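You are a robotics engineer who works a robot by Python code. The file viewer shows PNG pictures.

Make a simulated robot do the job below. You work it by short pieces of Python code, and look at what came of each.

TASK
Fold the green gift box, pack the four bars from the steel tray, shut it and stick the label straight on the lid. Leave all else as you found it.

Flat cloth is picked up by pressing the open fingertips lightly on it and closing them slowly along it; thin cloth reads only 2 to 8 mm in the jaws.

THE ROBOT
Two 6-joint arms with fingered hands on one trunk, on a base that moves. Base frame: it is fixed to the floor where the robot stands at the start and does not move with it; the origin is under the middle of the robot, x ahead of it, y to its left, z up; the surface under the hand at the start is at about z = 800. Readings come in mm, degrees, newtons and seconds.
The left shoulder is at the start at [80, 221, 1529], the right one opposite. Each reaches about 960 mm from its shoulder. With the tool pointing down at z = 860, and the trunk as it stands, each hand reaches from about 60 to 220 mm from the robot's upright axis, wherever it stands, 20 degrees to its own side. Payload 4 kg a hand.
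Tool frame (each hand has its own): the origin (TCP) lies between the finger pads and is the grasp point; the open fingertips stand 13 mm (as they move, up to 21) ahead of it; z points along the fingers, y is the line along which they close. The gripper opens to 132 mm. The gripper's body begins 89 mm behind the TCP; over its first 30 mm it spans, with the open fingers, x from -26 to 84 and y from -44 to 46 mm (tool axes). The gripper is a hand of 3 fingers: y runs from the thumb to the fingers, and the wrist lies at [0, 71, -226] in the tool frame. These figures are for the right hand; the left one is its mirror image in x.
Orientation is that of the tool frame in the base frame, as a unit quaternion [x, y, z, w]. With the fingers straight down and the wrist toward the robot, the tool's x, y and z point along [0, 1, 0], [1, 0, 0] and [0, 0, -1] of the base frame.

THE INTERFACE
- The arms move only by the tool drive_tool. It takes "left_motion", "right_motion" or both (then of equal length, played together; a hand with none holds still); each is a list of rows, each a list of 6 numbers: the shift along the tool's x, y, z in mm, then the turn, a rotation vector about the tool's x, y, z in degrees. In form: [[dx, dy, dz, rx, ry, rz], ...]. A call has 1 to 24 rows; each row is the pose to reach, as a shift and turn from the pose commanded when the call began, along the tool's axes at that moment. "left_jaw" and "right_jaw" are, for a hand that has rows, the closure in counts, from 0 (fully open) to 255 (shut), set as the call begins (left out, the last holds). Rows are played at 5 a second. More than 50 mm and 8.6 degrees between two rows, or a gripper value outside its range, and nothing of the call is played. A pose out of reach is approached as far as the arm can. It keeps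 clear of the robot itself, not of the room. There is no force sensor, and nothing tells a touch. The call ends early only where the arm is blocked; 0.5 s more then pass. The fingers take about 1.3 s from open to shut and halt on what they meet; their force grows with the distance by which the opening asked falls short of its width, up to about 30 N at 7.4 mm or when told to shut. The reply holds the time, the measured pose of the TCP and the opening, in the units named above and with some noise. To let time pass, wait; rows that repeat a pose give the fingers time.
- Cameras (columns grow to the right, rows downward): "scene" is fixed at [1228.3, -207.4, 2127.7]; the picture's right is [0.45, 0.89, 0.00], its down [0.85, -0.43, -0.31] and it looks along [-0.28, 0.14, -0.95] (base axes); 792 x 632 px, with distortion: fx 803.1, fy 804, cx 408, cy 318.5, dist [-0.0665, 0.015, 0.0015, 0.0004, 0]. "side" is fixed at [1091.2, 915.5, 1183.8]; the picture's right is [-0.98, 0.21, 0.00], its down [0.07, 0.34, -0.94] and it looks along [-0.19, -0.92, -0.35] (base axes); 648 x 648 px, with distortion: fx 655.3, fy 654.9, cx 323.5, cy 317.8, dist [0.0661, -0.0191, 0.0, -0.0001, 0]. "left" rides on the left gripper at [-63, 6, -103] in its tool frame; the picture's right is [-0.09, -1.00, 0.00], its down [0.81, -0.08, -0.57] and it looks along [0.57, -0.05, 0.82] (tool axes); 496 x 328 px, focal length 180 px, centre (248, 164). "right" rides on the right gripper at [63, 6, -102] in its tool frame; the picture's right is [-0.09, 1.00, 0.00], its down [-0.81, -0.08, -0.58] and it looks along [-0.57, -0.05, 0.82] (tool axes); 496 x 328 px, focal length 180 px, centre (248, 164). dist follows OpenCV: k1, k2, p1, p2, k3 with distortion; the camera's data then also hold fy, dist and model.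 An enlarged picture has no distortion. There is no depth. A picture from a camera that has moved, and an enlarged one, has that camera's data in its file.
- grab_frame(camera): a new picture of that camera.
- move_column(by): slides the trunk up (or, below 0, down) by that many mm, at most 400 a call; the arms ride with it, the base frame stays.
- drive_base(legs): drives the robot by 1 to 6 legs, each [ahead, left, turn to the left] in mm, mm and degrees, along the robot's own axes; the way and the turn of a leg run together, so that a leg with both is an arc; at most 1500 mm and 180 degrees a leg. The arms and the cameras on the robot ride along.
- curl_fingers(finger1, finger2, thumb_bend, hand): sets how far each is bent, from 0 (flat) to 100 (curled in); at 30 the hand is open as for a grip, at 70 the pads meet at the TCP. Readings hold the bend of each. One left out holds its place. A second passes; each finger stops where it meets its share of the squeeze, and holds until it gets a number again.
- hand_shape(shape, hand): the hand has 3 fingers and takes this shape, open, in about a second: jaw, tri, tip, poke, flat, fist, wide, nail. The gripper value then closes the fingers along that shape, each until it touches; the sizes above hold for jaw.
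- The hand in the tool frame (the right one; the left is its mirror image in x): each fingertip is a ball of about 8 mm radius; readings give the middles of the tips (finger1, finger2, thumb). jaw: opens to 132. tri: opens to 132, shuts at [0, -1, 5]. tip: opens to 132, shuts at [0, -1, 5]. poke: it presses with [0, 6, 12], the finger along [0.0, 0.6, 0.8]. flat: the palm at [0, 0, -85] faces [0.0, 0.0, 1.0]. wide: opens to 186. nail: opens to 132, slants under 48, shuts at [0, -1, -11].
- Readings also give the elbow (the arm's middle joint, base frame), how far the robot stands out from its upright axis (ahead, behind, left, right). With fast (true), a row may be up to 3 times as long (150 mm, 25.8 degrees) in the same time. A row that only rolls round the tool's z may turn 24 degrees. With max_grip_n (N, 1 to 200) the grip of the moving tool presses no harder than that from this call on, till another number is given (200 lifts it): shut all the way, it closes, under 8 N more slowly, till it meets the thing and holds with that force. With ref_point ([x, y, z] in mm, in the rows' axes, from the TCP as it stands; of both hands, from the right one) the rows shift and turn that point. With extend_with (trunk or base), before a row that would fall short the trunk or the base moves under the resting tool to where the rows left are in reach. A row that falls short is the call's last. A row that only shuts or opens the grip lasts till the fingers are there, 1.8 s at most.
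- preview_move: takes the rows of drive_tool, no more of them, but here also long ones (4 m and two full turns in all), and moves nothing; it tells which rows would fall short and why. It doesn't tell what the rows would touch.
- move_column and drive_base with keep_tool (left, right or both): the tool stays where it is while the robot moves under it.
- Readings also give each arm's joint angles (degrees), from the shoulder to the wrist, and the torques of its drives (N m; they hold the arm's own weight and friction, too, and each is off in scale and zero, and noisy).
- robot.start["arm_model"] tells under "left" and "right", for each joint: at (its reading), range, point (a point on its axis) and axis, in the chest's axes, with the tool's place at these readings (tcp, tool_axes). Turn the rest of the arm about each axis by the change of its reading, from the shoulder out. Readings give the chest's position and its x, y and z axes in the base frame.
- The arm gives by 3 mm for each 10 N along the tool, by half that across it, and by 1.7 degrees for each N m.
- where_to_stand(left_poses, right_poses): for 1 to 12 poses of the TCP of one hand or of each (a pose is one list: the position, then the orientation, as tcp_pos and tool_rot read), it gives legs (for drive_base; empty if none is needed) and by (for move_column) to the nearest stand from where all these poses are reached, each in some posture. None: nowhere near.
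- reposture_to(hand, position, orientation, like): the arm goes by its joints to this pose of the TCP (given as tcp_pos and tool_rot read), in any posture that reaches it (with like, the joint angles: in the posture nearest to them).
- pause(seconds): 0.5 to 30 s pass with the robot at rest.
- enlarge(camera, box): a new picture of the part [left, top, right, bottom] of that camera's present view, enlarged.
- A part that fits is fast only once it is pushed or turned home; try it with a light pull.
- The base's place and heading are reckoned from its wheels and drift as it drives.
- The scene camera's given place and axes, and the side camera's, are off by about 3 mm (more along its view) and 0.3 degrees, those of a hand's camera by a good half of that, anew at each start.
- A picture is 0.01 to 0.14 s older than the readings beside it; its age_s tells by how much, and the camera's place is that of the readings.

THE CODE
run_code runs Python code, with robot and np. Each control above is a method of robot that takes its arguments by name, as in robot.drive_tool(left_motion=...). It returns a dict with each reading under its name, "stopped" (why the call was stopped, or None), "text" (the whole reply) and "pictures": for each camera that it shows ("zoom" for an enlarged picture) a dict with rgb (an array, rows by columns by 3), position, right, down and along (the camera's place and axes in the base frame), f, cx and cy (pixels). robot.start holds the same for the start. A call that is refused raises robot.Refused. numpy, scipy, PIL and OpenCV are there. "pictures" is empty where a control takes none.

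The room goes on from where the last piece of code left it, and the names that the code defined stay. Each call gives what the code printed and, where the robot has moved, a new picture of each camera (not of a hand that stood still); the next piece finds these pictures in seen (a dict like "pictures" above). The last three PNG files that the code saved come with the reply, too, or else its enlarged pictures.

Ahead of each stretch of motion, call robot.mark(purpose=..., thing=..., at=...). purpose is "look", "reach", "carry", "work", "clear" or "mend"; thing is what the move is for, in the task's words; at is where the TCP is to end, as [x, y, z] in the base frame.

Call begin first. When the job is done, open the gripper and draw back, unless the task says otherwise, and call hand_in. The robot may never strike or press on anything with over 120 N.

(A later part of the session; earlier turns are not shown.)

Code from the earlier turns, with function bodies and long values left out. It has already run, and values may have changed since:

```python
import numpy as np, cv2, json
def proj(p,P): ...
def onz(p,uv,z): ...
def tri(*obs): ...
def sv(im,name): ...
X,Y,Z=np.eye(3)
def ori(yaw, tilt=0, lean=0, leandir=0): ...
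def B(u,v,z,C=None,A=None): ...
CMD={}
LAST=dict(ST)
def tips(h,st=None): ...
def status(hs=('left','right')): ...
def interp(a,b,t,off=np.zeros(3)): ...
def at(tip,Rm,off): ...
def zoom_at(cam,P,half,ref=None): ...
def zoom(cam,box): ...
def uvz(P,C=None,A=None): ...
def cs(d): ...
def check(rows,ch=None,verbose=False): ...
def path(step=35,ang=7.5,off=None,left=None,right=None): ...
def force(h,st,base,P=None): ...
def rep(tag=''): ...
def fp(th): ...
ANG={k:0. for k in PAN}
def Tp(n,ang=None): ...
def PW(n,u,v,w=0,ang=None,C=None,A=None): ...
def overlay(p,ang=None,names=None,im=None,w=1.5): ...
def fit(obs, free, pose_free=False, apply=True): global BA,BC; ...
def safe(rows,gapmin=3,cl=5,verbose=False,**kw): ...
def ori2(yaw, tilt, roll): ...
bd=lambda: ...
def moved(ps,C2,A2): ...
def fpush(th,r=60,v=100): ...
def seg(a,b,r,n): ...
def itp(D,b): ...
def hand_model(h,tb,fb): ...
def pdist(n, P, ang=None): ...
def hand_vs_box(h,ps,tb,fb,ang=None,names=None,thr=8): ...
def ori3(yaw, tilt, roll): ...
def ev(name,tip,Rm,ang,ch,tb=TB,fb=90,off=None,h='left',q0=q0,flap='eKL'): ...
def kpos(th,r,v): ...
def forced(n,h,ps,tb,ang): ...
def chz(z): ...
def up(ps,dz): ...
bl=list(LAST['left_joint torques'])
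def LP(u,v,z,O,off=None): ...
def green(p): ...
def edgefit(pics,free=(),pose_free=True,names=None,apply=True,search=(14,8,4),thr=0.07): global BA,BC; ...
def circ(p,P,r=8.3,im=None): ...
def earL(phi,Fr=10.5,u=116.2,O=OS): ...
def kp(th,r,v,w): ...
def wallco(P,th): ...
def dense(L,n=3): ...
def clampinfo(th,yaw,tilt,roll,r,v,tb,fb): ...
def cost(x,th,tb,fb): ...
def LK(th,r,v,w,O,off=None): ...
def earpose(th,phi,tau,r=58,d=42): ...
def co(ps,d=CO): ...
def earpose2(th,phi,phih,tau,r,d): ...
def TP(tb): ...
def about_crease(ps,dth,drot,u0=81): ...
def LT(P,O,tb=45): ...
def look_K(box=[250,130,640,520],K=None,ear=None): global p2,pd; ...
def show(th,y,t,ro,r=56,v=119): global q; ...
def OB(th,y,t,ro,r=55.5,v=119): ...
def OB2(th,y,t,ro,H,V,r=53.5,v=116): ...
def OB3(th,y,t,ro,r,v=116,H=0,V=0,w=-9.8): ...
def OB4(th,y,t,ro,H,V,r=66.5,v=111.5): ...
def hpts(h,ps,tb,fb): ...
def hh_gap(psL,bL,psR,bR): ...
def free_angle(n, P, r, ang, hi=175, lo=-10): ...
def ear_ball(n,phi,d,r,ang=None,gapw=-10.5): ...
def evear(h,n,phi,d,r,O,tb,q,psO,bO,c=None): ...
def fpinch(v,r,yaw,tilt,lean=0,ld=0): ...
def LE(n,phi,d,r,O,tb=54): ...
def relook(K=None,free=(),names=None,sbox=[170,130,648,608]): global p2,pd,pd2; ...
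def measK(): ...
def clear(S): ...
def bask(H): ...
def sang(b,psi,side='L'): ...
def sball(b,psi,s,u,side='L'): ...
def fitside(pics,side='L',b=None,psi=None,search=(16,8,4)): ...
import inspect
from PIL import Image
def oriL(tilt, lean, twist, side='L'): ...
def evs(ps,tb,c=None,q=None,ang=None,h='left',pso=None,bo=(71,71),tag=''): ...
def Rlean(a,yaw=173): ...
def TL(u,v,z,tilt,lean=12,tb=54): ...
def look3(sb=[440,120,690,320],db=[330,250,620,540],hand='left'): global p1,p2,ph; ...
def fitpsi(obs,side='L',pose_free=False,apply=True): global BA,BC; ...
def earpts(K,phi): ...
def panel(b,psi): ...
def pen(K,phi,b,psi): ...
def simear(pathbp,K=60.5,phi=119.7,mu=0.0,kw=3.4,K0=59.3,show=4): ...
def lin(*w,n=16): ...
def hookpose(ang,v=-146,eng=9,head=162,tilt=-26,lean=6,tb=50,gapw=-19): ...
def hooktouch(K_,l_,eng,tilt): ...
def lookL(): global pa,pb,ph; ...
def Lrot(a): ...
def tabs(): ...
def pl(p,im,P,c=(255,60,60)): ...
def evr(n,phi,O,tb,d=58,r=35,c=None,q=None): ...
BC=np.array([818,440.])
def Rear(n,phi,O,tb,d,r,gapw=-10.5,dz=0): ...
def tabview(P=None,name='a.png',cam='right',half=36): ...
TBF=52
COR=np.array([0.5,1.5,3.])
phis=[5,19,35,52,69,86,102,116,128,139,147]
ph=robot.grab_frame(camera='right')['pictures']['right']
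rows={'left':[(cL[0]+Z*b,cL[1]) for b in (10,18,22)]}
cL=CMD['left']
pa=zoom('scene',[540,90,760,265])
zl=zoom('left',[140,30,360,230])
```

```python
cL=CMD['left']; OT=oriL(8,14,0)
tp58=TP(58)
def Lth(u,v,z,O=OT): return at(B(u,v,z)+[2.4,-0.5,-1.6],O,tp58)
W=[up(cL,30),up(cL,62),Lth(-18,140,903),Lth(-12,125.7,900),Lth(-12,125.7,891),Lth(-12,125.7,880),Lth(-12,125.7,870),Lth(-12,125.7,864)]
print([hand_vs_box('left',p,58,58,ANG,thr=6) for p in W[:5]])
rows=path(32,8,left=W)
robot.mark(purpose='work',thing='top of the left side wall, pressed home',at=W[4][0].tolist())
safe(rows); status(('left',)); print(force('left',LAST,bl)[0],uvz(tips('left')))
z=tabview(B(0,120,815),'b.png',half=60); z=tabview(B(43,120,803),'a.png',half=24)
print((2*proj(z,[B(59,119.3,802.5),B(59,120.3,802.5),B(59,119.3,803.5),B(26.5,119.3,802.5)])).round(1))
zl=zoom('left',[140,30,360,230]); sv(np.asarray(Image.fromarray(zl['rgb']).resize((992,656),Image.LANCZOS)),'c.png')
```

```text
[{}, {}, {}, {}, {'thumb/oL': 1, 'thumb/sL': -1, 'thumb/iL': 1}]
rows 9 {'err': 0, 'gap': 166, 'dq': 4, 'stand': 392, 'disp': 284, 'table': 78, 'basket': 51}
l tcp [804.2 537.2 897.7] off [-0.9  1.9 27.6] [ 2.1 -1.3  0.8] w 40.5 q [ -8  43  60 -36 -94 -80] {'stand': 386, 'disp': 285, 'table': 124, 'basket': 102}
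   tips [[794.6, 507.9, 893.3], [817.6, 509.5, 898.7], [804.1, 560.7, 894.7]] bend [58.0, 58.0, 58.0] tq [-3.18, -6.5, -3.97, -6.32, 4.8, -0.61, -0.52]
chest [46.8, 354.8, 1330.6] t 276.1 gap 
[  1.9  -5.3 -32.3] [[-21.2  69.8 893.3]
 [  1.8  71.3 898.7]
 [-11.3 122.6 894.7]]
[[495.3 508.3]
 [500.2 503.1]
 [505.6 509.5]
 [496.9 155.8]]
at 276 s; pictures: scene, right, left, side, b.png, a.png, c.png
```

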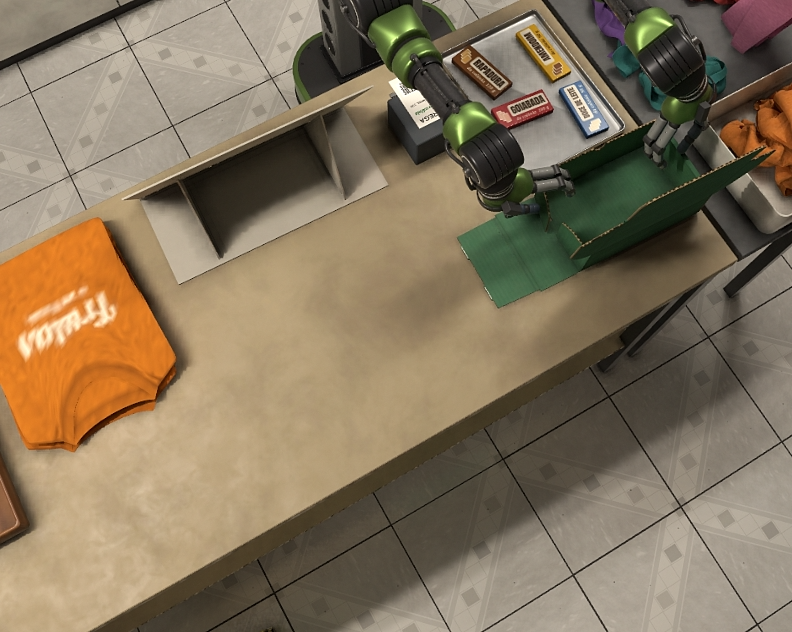

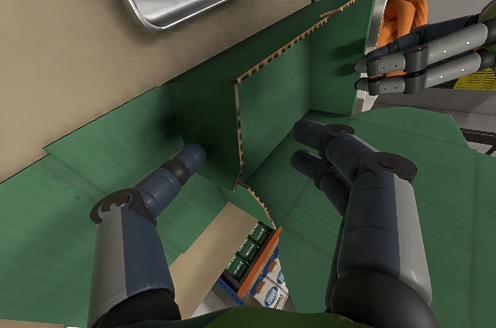

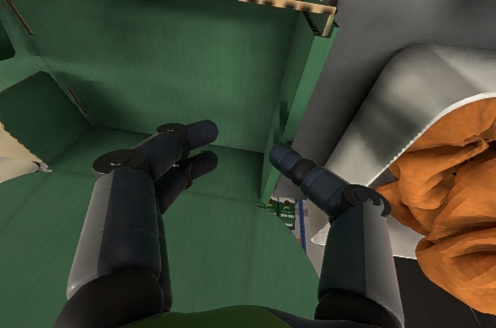

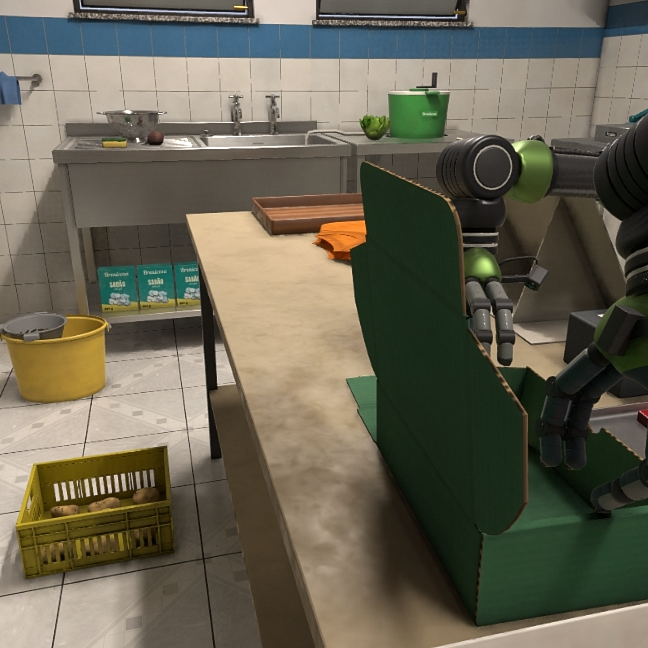

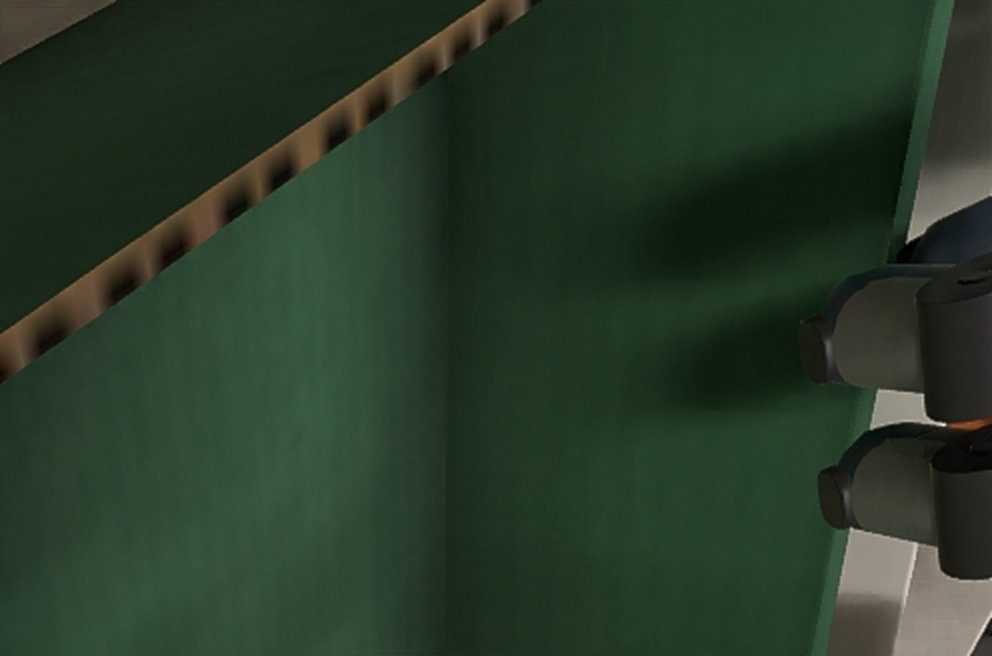

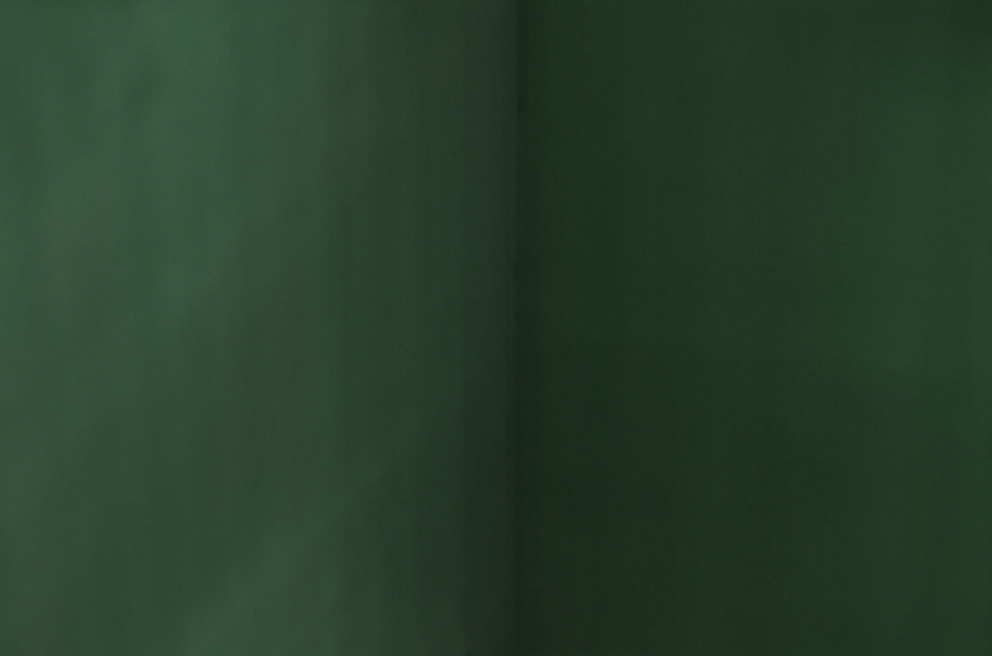

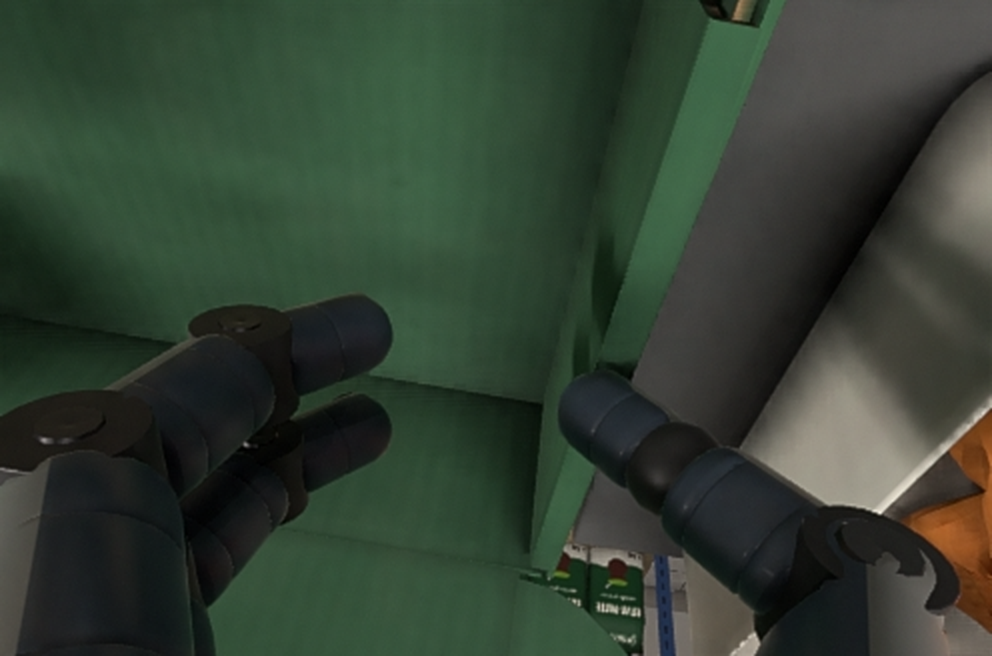

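```python
ANG.update(F=86)
OLF=ori(0,12,9,-90); COL=np.array([2.4,-0.5,-1.6])
PF=PW('F',-81-50,32,0); LF=(PF-OLF@np.array([0,0,4.5])+COL,OLF)
cL,cR=CMD['left'],CMD['right']
WL=[up(cL,26),up(cL,46),(np.array([765,505,918.]),interp(cL,LF,.55)[1]),(LF[0]+[-6,4,56],OLF),(LF[0]+[-3,2,25],OLF),LF]
OS=ori(18,52); COR=np.array([0.5,1.0,3.])
def Rth(P,O,tb=52): return at(P+COR,O,TP(tb))
WR=[cR,Rth(B(-44,-165,845),ori(72,50)),Rth(B(-72,-210,838),ori(48,51)),Rth(B(-98,-245,826),ori(24,52)),Rth(B(-102,-250,817),OS),Rth(B(-100,-250,813.5),OS)]
rows=path(30,8.4,left=WL,right=WR)
for a,b in zip(rows['left'],rows['right']): print(a[0].round(),hand_vs_box('left',a,58,58,ANG,thr=7),b[0].round(),hand_vs_box('right',b,52,52,ANG,thr=7))
check(rows)
```

```text
[805. 535. 896.] {'thumb/oL': 0, 'thumb/sL': -2, 'thumb/iL': 0} [779. 306. 879.] {}
[805. 535. 916.] {} [781. 295. 880.] {}
[798. 530. 916.] {} [777. 286. 879.] {}
[792. 525. 917.] {} [774. 278. 878.] {}
[785. 520. 917.] {} [771. 270. 877.] {}
[778. 515. 917.] {} [767. 261. 876.] {}
[772. 510. 918.] {} [764. 253. 875.] {}
[765. 505. 918.] {} [760. 245. 874.] {}
[757. 499. 916.] {} [756. 236. 872.] {}
[750. 493. 915.] {} [752. 228. 869.] {}
[742. 486. 913.] {} [748. 219. 867.] {}
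[735. 480. 911.] {} [744. 211. 865.] {}
[727. 474. 910.] {} [739. 202. 862.] {}
[729. 473. 894.] {} [738. 199. 858.] {}
[730. 472. 879.] {} [736. 195. 853.] {}
[733. 470. 854.] {} [738. 195. 850.] {}
rows 16 {'err': 40.5, 'gap': 168, 'dq': 16, 'stand': 16, 'disp': 28, 'table': 45, 'basket': 105}
at 276 s; pictures: none, as the robot has not moved
```

```python
check(rows,verbose=True)
```

```text
0 | l e 0.0 dq  2 [ -8  44  58 -34 -94 -81] [394, 291, 127, 105] | r e 0.0 dq  1 [ -4  43  53  10 -93 -73] [51, 121, 103, 301] gap 168
 1 | l e 0.0 dq  2 [ -8  45  60 -34 -96 -83] [397, 293, 147, 123] | r e 0.0 dq  6 [ -3  40  58   9 -95 -67] [47, 118, 105, 312] gap 181
 2 | l e 0.0 dq  7 [  -8   46   59  -33 -101  -76] [395, 294, 149, 127] | r e 0.0 dq  4 [ -3  38  62   9 -96 -64] [41, 112, 103, 319] gap 185
 3 | l e 0.0 dq  7 [  -8   47   57  -31 -106  -69] [395, 287, 150, 130] | r e 0.0 dq  4 [ -2  35  66   9 -97 -60] [38, 106, 102, 326] gap 190
 4 | l e 0.0 dq  7 [  -8   48   56  -29 -111  -62] [395, 277, 151, 132] | r e 0.0 dq  4 [ -2  33  69   9 -97 -56] [36, 100, 97, 332] gap 195
 5 | l e 2.0 dq  7 [  -8   48   55  -26 -115  -54] [397, 268, 151, 131] | r e 0.0 dq  4 [ -2  31  73   9 -98 -52] [32, 95, 96, 339] gap 202
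 6 | l e17.3 dq  8 [  -8   52   47  -21 -115  -46] [401, 264, 144, 127] | r e 0.0 dq  4 [ -1  29  76   8 -98 -49] [28, 90, 73, 346] gap 206
 7 | l e27.0 dq 15 [  -8   59   32  -16 -115  -36] [399, 264, 143, 134] | r e 0.0 dq  4 [ -1  27  78   8 -98 -45] [23, 86, 71, 353] gap 200
 8 | l e30.9 dq 10 [  -7   64   22  -11 -115  -27] [390, 261, 142, 139] | r e 0.0 dq  5 [ -1  25  81   7 -98 -40] [21, 79, 68, 355] gap 198
 9 | l e33.3 dq  8 [  -7   67   16   -5 -115  -19] [382, 257, 140, 142] | r e 0.0 dq  5 [ -1  23  84   7 -98 -36] [19, 68, 66, 355] gap 197
10 | l e33.8 dq 14 [  -7   73    2    0 -109  -11] [376, 254, 139, 144] | r e 0.0 dq  5 [ -1  21  86   6 -98 -31] [17, 58, 63, 354] gap 198
11 | l e36.7 dq  7 [  -7   73    2    6 -111   -4] [373, 252, 135, 146] | r e 0.0 dq  5 [ -1  20  88   5 -98 -26] [16, 50, 60, 354] gap 196
12 | l e40.5 dq  7 [  -6   73    2   11 -111    4] [371, 251, 131, 148] | r e 0.0 dq  5 [ -1  18  90   5 -97 -21] [16, 42, 58, 354] gap 196
13 | l e36.7 dq  2 [  -6   71    2   11 -109    3] [371, 242, 117, 137] | r e 0.0 dq  3 [ -2  17  90   4 -97 -18] [18, 36, 53, 352] gap 189
14 | l e33.8 dq 17 [  -6   62   19   12 -115    5] [373, 232, 100, 125] | r e 0.0 dq  3 [ -2  17  91   3 -96 -15] [21, 30, 49, 350] gap 183
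15 | l e22.9 dq 11 [  -7   55   30   12 -115    6] [374, 215, 76, 107] | r e 0.0 dq  1 [ -2  17  90   3 -96 -15] [21, 28, 45, 349] gap 172
rows 16 {'err': 40.5, 'gap': 168, 'dq': 16, 'stand': 16, 'disp': 28, 'table': 45, 'basket': 105}
at 276 s; pictures: none, as the robot has not moved
```

```python
OLF=ori(-177,-4,9,-90); COL=np.array([1.5,-0.5,-1.6])
PF=PW('F',-81-50,32,0); LF=(PF-OLF@np.array([0,0,4.5])+COL,OLF)
WL=[up(cL,26),up(cL,46),(np.array([768,505,918.]),interp(cL,LF,.55)[1]),(LF[0]+[-3,4,56],OLF),(LF[0]+[-2,2,25],OLF),LF]
WR=[cR,Rth(B(-44,-165,845),ori(72,50)),Rth(B(-70,-205,838),ori(46,51)),Rth(B(-96,-240,826),ori(22,52)),Rth(B(-100,-246,817),ori(16,52)),Rth(B(-98,-246,813.5),ori(16,52))]
rows=path(30,8.4,left=WL,right=WR)
print([(hand_vs_box('left',a,58,58,ANG,thr=7),hand_vs_box('right',b,52,52,ANG,thr=7)) for a,b in zip(rows['left'],rows['right'])])
robot.mark(purpose='reach',thing='front wall and right flap of the gift box',at=LF[0].tolist())
safe(rows); status()
pa=zoom('scene',[420,100,760,371])
edgefit([pa],names=['iR','oR'],search=(20,10,6,4))
print(uvz(tips('left')),uvz(tips('right')))
sv(circ(pa,np.vstack([tips('left'),tips('right')]),im=overlay(pa)),'a.png')
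z=tabview(B(0,120,815),'b.png',half=60,cam='left')
```

```text
[({'thumb/oL': 0, 'thumb/sL': -2, 'thumb/iL': 0}, {}), ({}, {}), ({}, {}), ({}, {}), ({}, {}), ({}, {}), ({}, {}), ({}, {}), ({}, {}), ({}, {}), ({}, {}), ({}, {}), ({}, {}), ({}, {}), ({}, {}), ({}, {})]
rows 16 {'err': 0, 'gap': 168, 'dq': 7, 'stand': 23, 'disp': 28, 'table': 45, 'basket': 70}
l tcp [730.  469.9 852.3] off [-2.7  0.1 -1.4] [ 0.1 -0.4  0.2] w 40.6 q [  -9   23   86   -2  -64 -164] {'stand': 356, 'disp': 213, 'table': 50, 'basket': 67}
   tips [[701.3, 478.9, 844.2], [703.3, 455.5, 847.2], [760.7, 471.3, 850.7]] bend [58.0, 58.0, 58.0] tq [-1.03, 9.02, -3.91, 5.64, 0.08, 0.9, -0.14]
r tcp [739.7 198.  848.5] off [-0.6 -0.3 -1.2] [-0.1  0.3  0.7] w 59.1 q [ -3  16  91   3 -95 -13] {'stand': 27, 'disp': 25, 'table': 42, 'basket': 343}
   tips [[761.4, 217.2, 874.7], [768.9, 194.0, 874.9], [719.6, 191.4, 815.3]] bend [52.0, 52.0, 52.0] tq [0.81, 19.3, 1.65, 4.75, 0.06, 0.42, 0.05]
chest [54.1, 356.1, 1329.8] t 280.6 gap 198
{} [-0.3  5.2 -0.7] med 0.35 {'iR': 38, 'oR': 23}
box [816.  443.4] -0.35305573568565574
[[-114.9   34.8  844.2]
 [-112.8   11.4  847.2]
 [ -55.5   27.5  850.7]] [[ -53.2 -226.6  874.7]
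 [ -45.5 -249.7  874.9]
 [ -94.9 -252.6  815.3]]
at 281 s; pictures: scene, right, left, side, a.png, b.png
```

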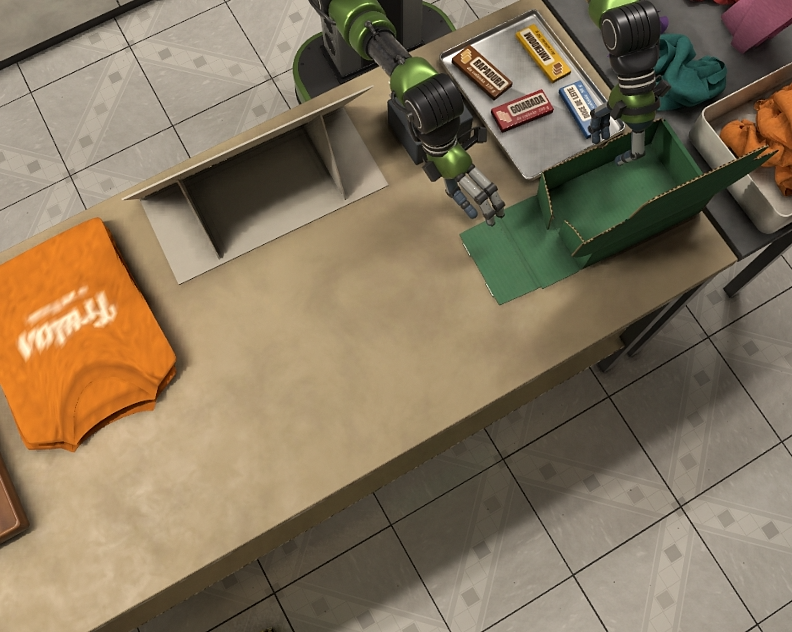

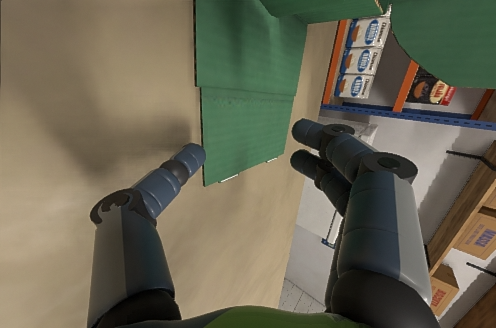

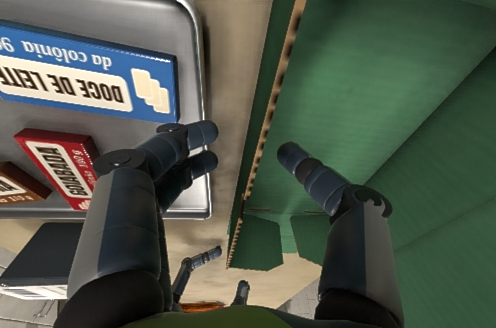

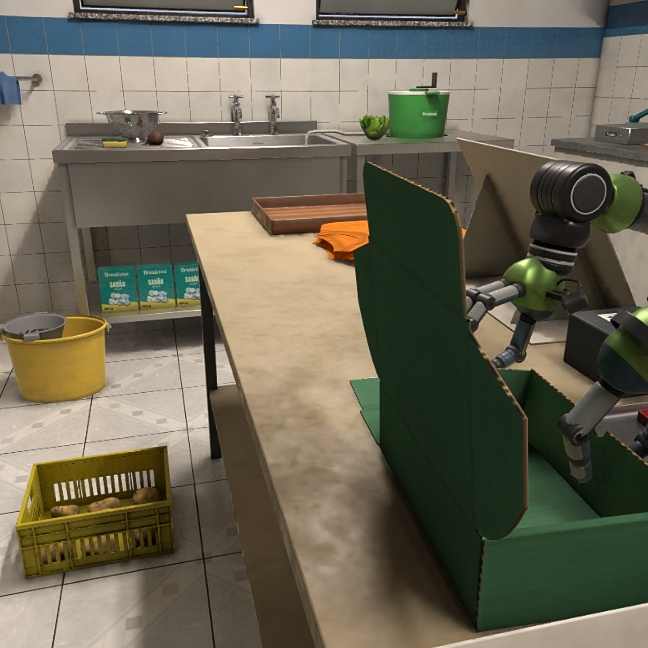

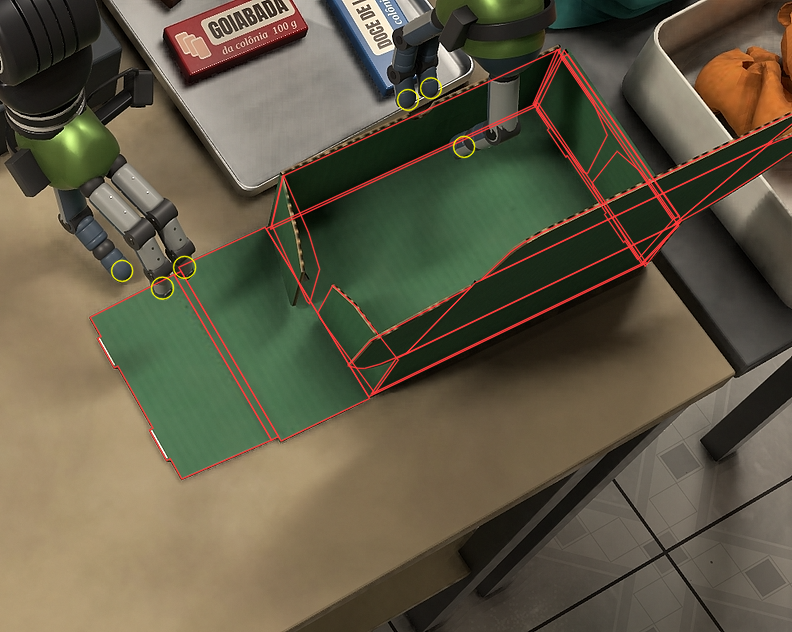

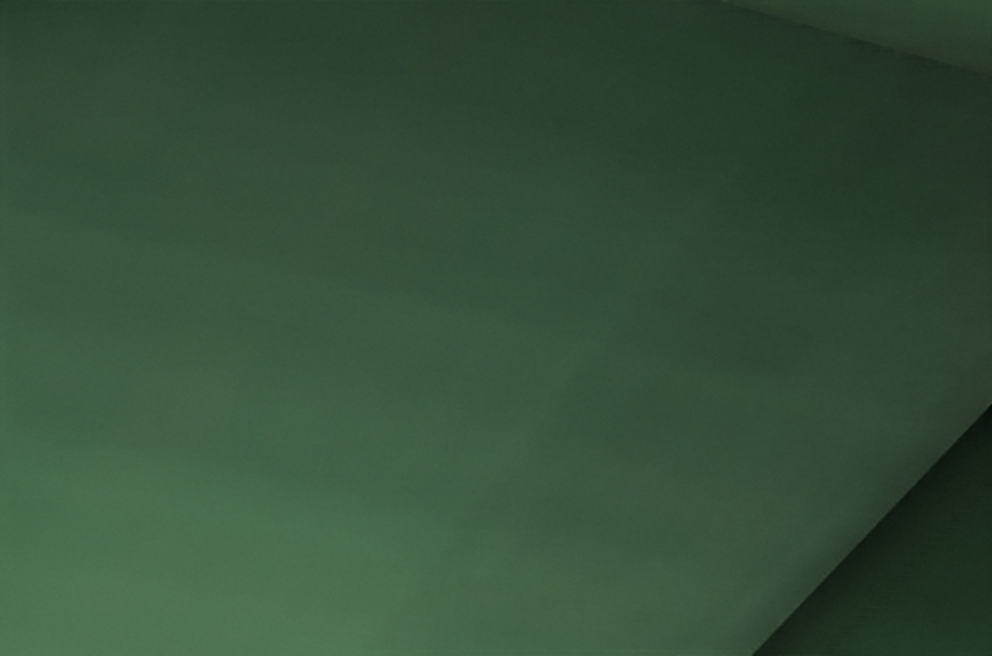

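```python
z2=zoom_at('scene',B(-25,121,830),34); sv(z2['rgb'],'a.png')
fit([(pa,np.array([293,306.]),'eFR',-88,-202,0),(pa,np.array([304,247.]),'eFR',-143,-202,0)],['eFR'])
fit([(pa,np.array([334,286.]),'eKR',143,-202,0)],['eKR'])
ph=robot.grab_frame(camera='left')['pictures']['left']; sv(cv2.resize(overlay(ph,names=['eFR','eKR','F']),(992,656)),'b.png')
```

```text
{'eFR': np.float64(75.2)} [] res [ 2.6  0.6  1.4 19.6]
{'eKR': np.float64(85.6)} [] res [-0.7 -1.2]
at 281 s; pictures: a.png, b.png
```

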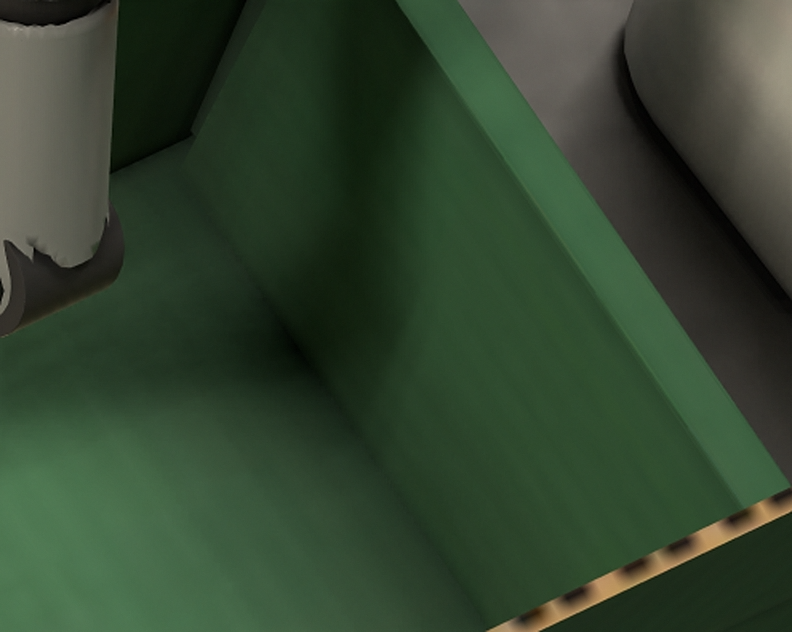

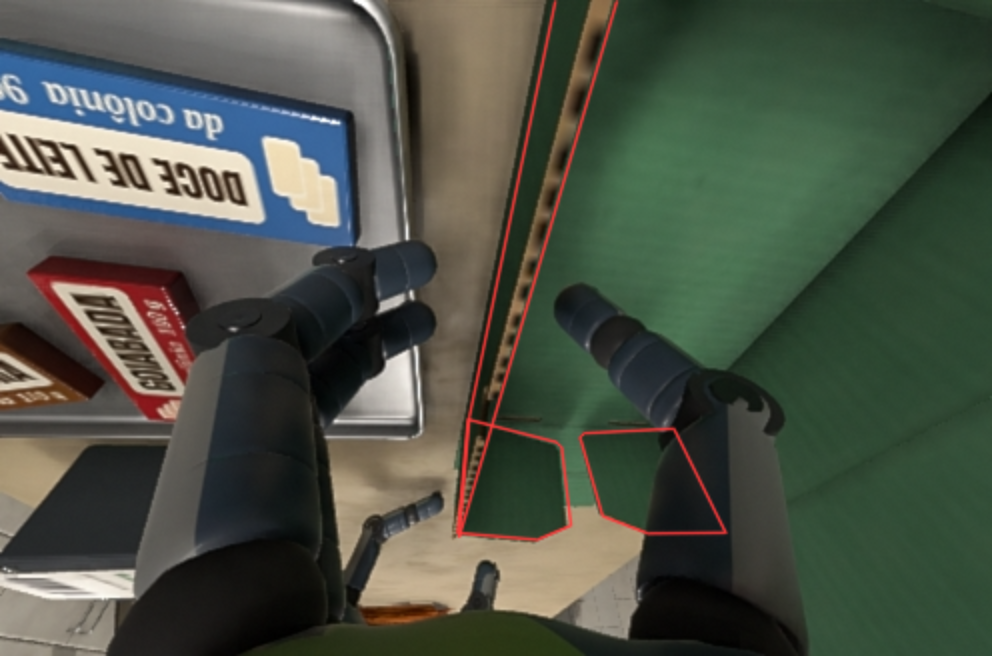

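```python
cL=CMD['left']; L0=(cL[0]+[1,0,0],cL[1])
rows={'left':[L0,L0,L0,L0]+[(L0[0]+np.array([11,-4,30])*t,L0[1]) for t in (.25,.6,.9,1)]}
robot.mark(purpose='work',thing='front of the gift box, lifted to get under the right flap',at=rows['left'][-1][0].tolist())
safe(rows,left_jaw=255,max_grip_n=24); status()
ph=robot.grab_frame(camera='right')['pictures']['right']; z=zoom('right',[130,60,330,220]); sv(np.asarray(Image.fromarray(z['rgb']).resize((992,656),Image.LANCZOS)),'a.png')
pa=zoom('scene',[420,100,760,371]); sv(pa['rgb'],'b.png')
```

```text
rows 8 {'err': 0, 'gap': 197, 'dq': 1, 'stand': 357, 'disp': 216, 'table': 53, 'basket': 70}
l tcp [739.8 465.2 885.2] off [-4.9 -0.6  1.5] [-0.  -0.1  0.1] w 0.5 q [  -9   26   87   -2  -68 -164] {'stand': 356, 'disp': 220, 'table': 83, 'basket': 87}
   tips [[731.9, 475.6, 878.9], [733.5, 451.2, 881.9], [746.2, 465.7, 882.9]] bend [71.0, 70.0, 71.0] tq [0.18, 11.18, -3.46, 4.94, 0.17, 1.0, -0.15]
r tcp [739.8 197.8 848.4] off [-0.5 -0.5 -1.3] [-0.1  0.3  0.7] w 59.1 q [ -3  16  91   3 -95 -13] {'stand': 27, 'disp': 25, 'table': 42, 'basket': 343}
   tips [[761.5, 217.0, 874.6], [769.0, 193.8, 874.8], [719.7, 191.2, 815.2]] bend [52.0, 52.0, 52.0] tq [0.31, 19.51, 1.57, 4.61, 0.04, 0.51, 0.05]
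chest [54.4, 356.0, 1329.8] t 282.6 gap 196
at 283 s; pictures: scene, left, side, a.png, b.png
```

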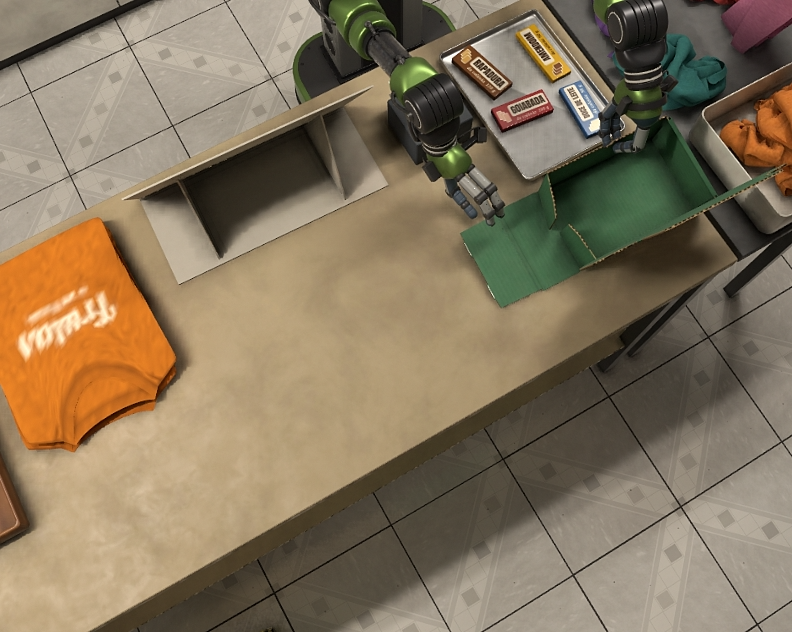

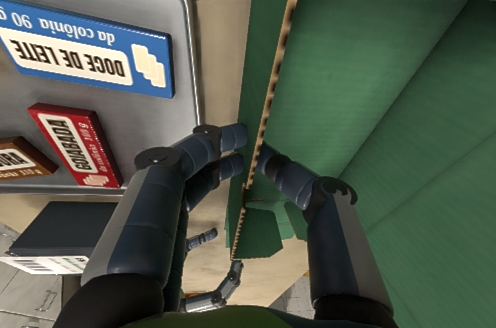

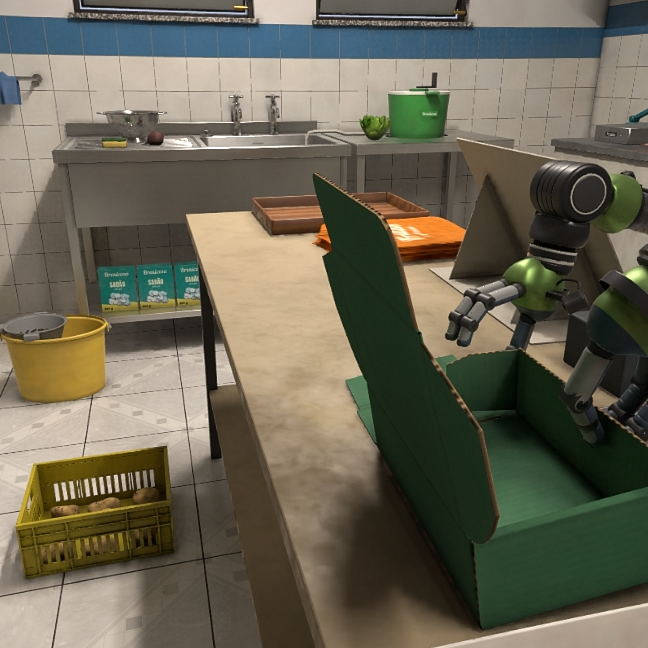

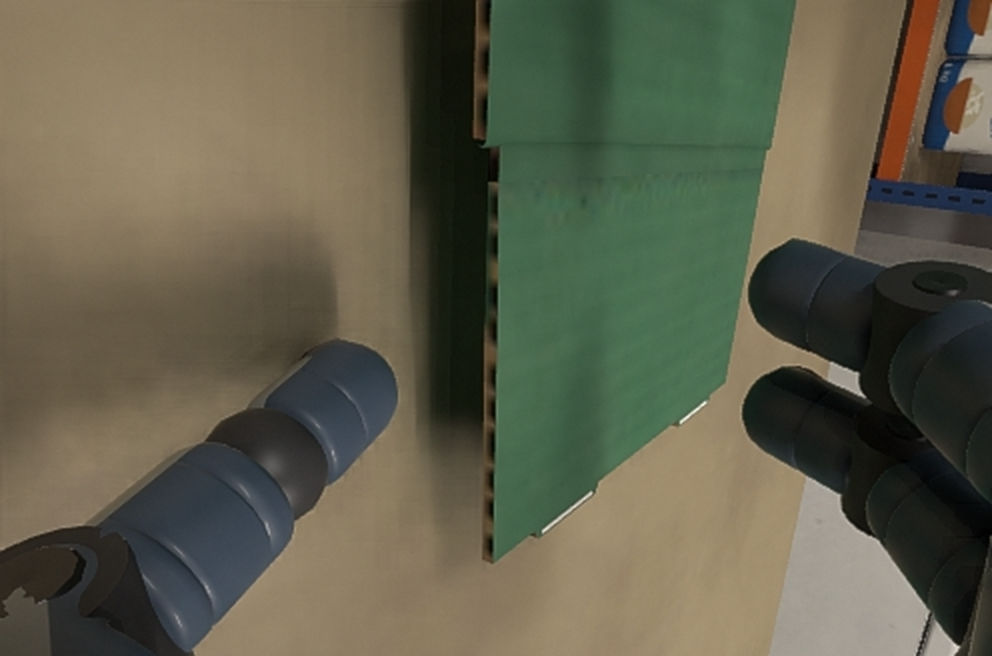

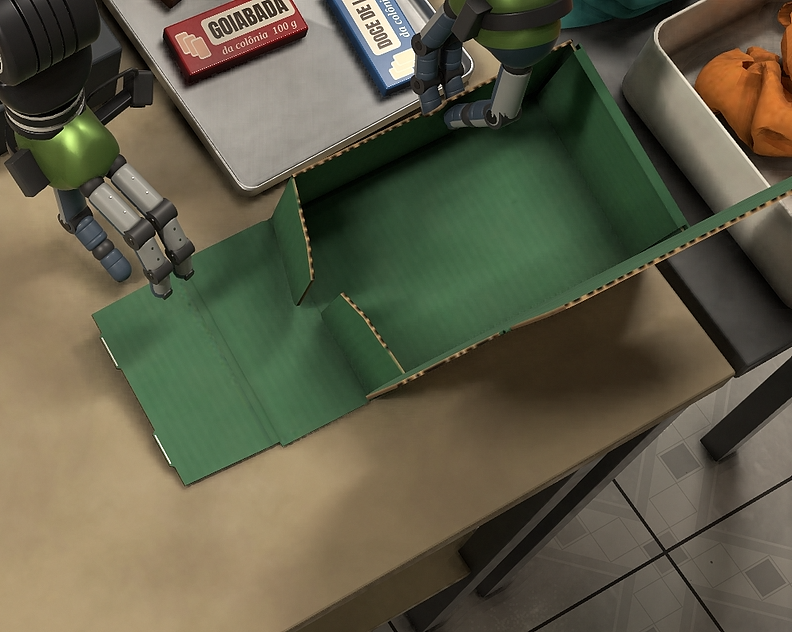

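```python
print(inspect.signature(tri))
def tri2(*obs):
    A=np.zeros((3,3)); b=np.zeros(3)
    for p,uv in obs:
        d=(onz(p,np.array(uv,float),700)-p['position']); d/=np.linalg.norm(d); M=np.eye(3)-np.outer(d,d); A+=M; b+=M@p['position']
    P=np.linalg.solve(A,b); return P,[np.round(proj(p,P)[0]-uv,1).tolist() for p,uv in obs]
print(tri2((z,(495/2,560/2)),(pa,(91,315))))
```

```text
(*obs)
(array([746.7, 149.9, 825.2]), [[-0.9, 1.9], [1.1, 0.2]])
at 283 s; pictures: none, as the robot has not moved
```

```python
cL,cR=CMD['left'],CMD['right']
Ld=(L0[0]+[2,-4,-9],L0[1])
rR=[(cR[0]+np.array(d,float),cR[1]) for d in ((12,0,-1.5),(28,0,-1.5),(44,0,-1),(54,0,0),(56,0,3),(56,1,7),(56,2,11),(56,3,14))]
rL=[cL,cL,cL,cL]+[interp(cL,Ld,t) for t in (.25,.55,.82,1)]
robot.mark(purpose='work',thing='right side wall of the gift box',at=rR[-1][0].tolist())
safe({'left':rL,'right':rR}); status()
pa=zoom('scene',[420,100,760,371]); pb=zoom('side',[300,300,648,648])
BC=BC+[1,-4]; ANG.update(sang(9,0,'R'))
edgefit([pa],free=['oR'],names=['iR','oR'],search=(20,10,6,4),apply=False)
sv(circ(pa,tips('right'),im=overlay(pa)),'a.png'); sv(overlay(pb),'b.png'); print(uvz(tips('right')))
```

```text
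rows 8 {'err': 0, 'gap': 187, 'dq': 3, 'stand': 29, 'disp': 35, 'table': 44, 'basket': 66}
l tcp [734.7 464.5 859.6] off [-1.  -1.3 14.9] [-0.  -0.8  0.2] w 2.5 q [  -9   24   85   -2  -64 -164] {'stand': 353, 'disp': 213, 'table': 57, 'basket': 76}
   tips [[726.8, 476.0, 853.1], [728.7, 451.6, 856.9], [741.3, 464.5, 857.7]] bend [71.0, 71.0, 74.0] tq [-0.9, 0.01, -4.24, -1.08, -0.07, -1.3, -0.45]
r tcp [795.6 201.1 861.6] off [-0.7 -0.2 -2.1] [0.  0.1 0.7] w 59.8 q [ -3  26  79   3 -93 -13] {'stand': 36, 'disp': 79, 'table': 57, 'basket': 342}
   tips [[817.3, 220.2, 887.9], [824.8, 197.1, 888.1], [775.6, 194.6, 828.3]] bend [52.0, 52.0, 52.0] tq [0.32, 26.52, 1.78, 4.72, 0.16, 1.0, 0.05]
chest [52.8, 355.4, 1330.7] t 285.4 gap 187
{'oR': np.float64(-3.1)} [-15.7  -3.3   1.8] med 0.2 {'iR': 6, 'oR': 1}
[[   1.6 -219.2  887.9]
 [   9.3 -242.3  888.1]
 [ -39.9 -245.1  828.3]]
at 285 s; pictures: scene, right, left, side, a.png, b.png
```

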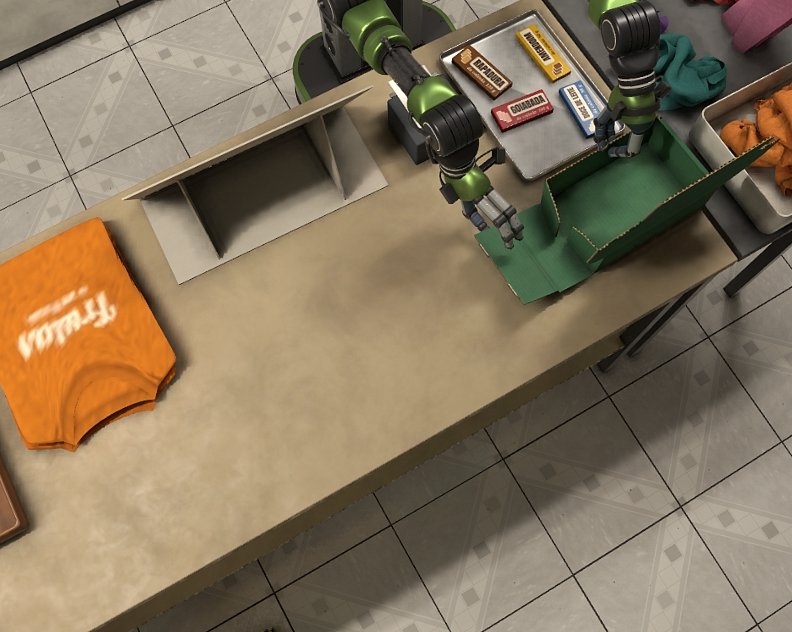

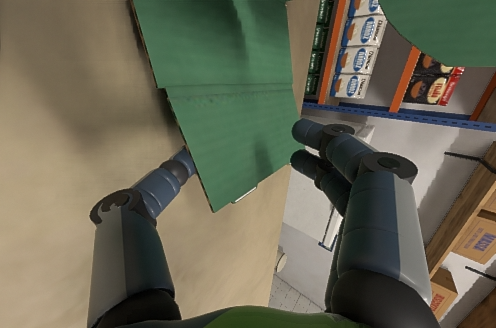

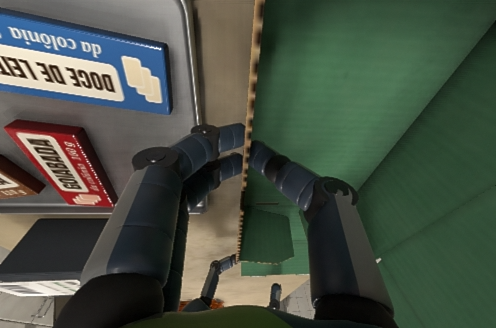

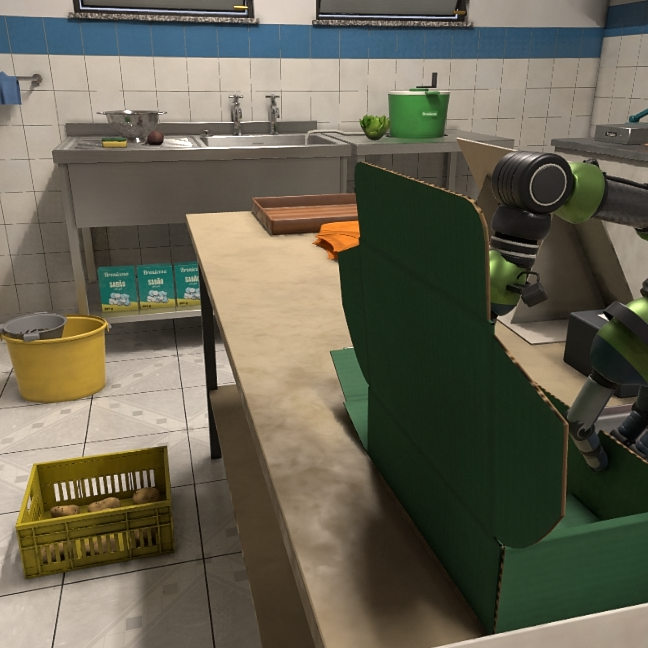

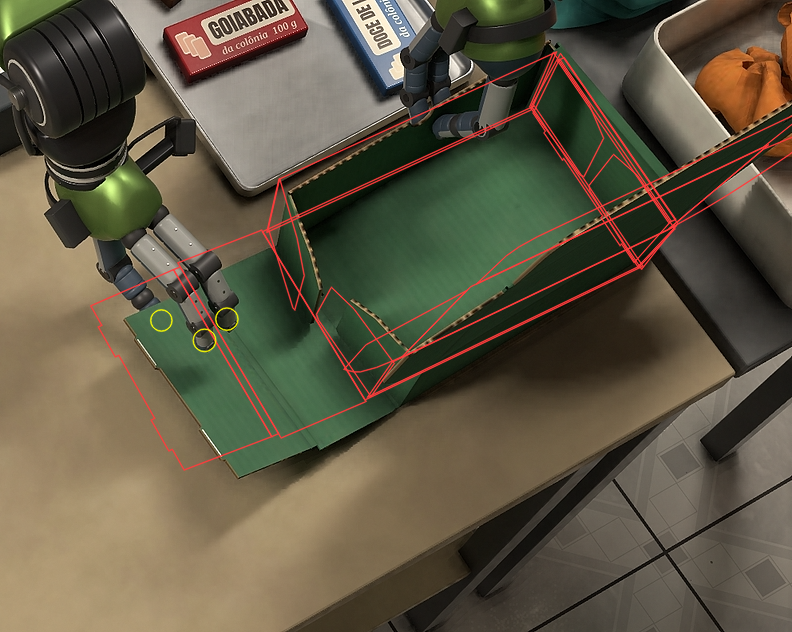

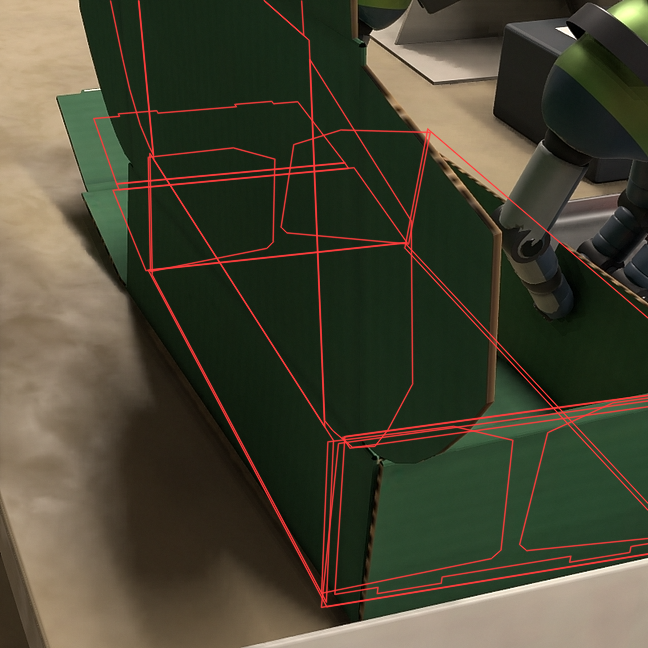

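```python
status()
pa=zoom('scene',[420,100,760,371]); pb=zoom('side',[300,300,648,648]); ph=robot.grab_frame(camera='right')['pictures']['right']
obs=[(pa,np.array([124,320.]),'iR',-75.5,-290.3,1.5),(pa,np.array([240,476.]),'iR',75.5,-290.3,1.5),(pa,np.array([319,449.]),'oR',82.5,-207,1.5),(pb,np.array([57,96.]),'iR',75.5,-290.3,1.5),(pb,np.array([82,195.]),'oR',82.5,-207,1.5),
     (ph,np.array([213,212.]),'iR',-75.5,-290.3,1.5),(ph,np.array([158,89.]),'oR',-82.5,-207,1.5),(pb,np.array([380,461.]),'K',160,124.5,0),(pa,np.array([290,191.]),'F',-160,-124.5,0),(pa,np.array([556,45.]),'F',-160,124.5,0)]
ANG.update(sang(15,3,'R')); BC=BC+[4,5]; BA=np.radians(6)
fitpsi(obs,'R',pose_free=True)
sv(circ(pa,tips('right'),im=overlay(pa)),'a.png'); sv(overlay(pb),'b.png'); sv(cv2.resize(overlay(ph,names=['oR','iR','sR']),(992,656)),'c.png'); print(uvz(tips('right')),uvz(tips('left')))
```

```text
l tcp [734.7 464.5 859.6] off [-1.  -1.3 14.9] [-0.  -0.8  0.2] w 2.5 q [  -9   24   85   -2  -64 -164] {'stand': 353, 'disp': 213, 'table': 57, 'basket': 76}
   tips [[726.8, 476.0, 853.1], [728.7, 451.6, 856.9], [741.3, 464.5, 857.7]] bend [71.0, 71.0, 74.0] tq [-0.9, 0.01, -4.24, -1.08, -0.07, -1.3, -0.45]
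r tcp [795.6 201.1 861.6] off [-0.7 -0.2 -2.1] [0.  0.1 0.7] w 59.8 q [ -3  26  79   3 -93 -13] {'stand': 36, 'disp': 79, 'table': 57, 'basket': 342}
   tips [[817.3, 220.2, 887.9], [824.8, 197.1, 888.1], [775.6, 194.6, 828.3]] bend [52.0, 52.0, 52.0] tq [0.32, 26.52, 1.78, 4.72, 0.16, 1.0, 0.05]
chest [52.8, 355.4, 1330.7] t 285.4 gap 187
[14.3  9.8 -0.6  3.1 -0.6] [-0.3 -0.4 -1.6  2.1  0.4  0.6  0.   1.7  0.8  1.1  2.2  0.6 -1.8 -3.5 -4.   2.5 -1.5  2.8 -6.8 -2.5]
[820.4 447.5] 5.449041164048758
[[ -24.7 -226.   887.9]
 [ -19.5 -249.7  888.1]
 [ -68.7 -247.5  828.3]] [[-90.5  37.2 853.1]
 [-90.9  12.7 856.9]
 [-77.2  24.4 857.7]]
at 285 s; pictures: a.png, b.png, c.png
```

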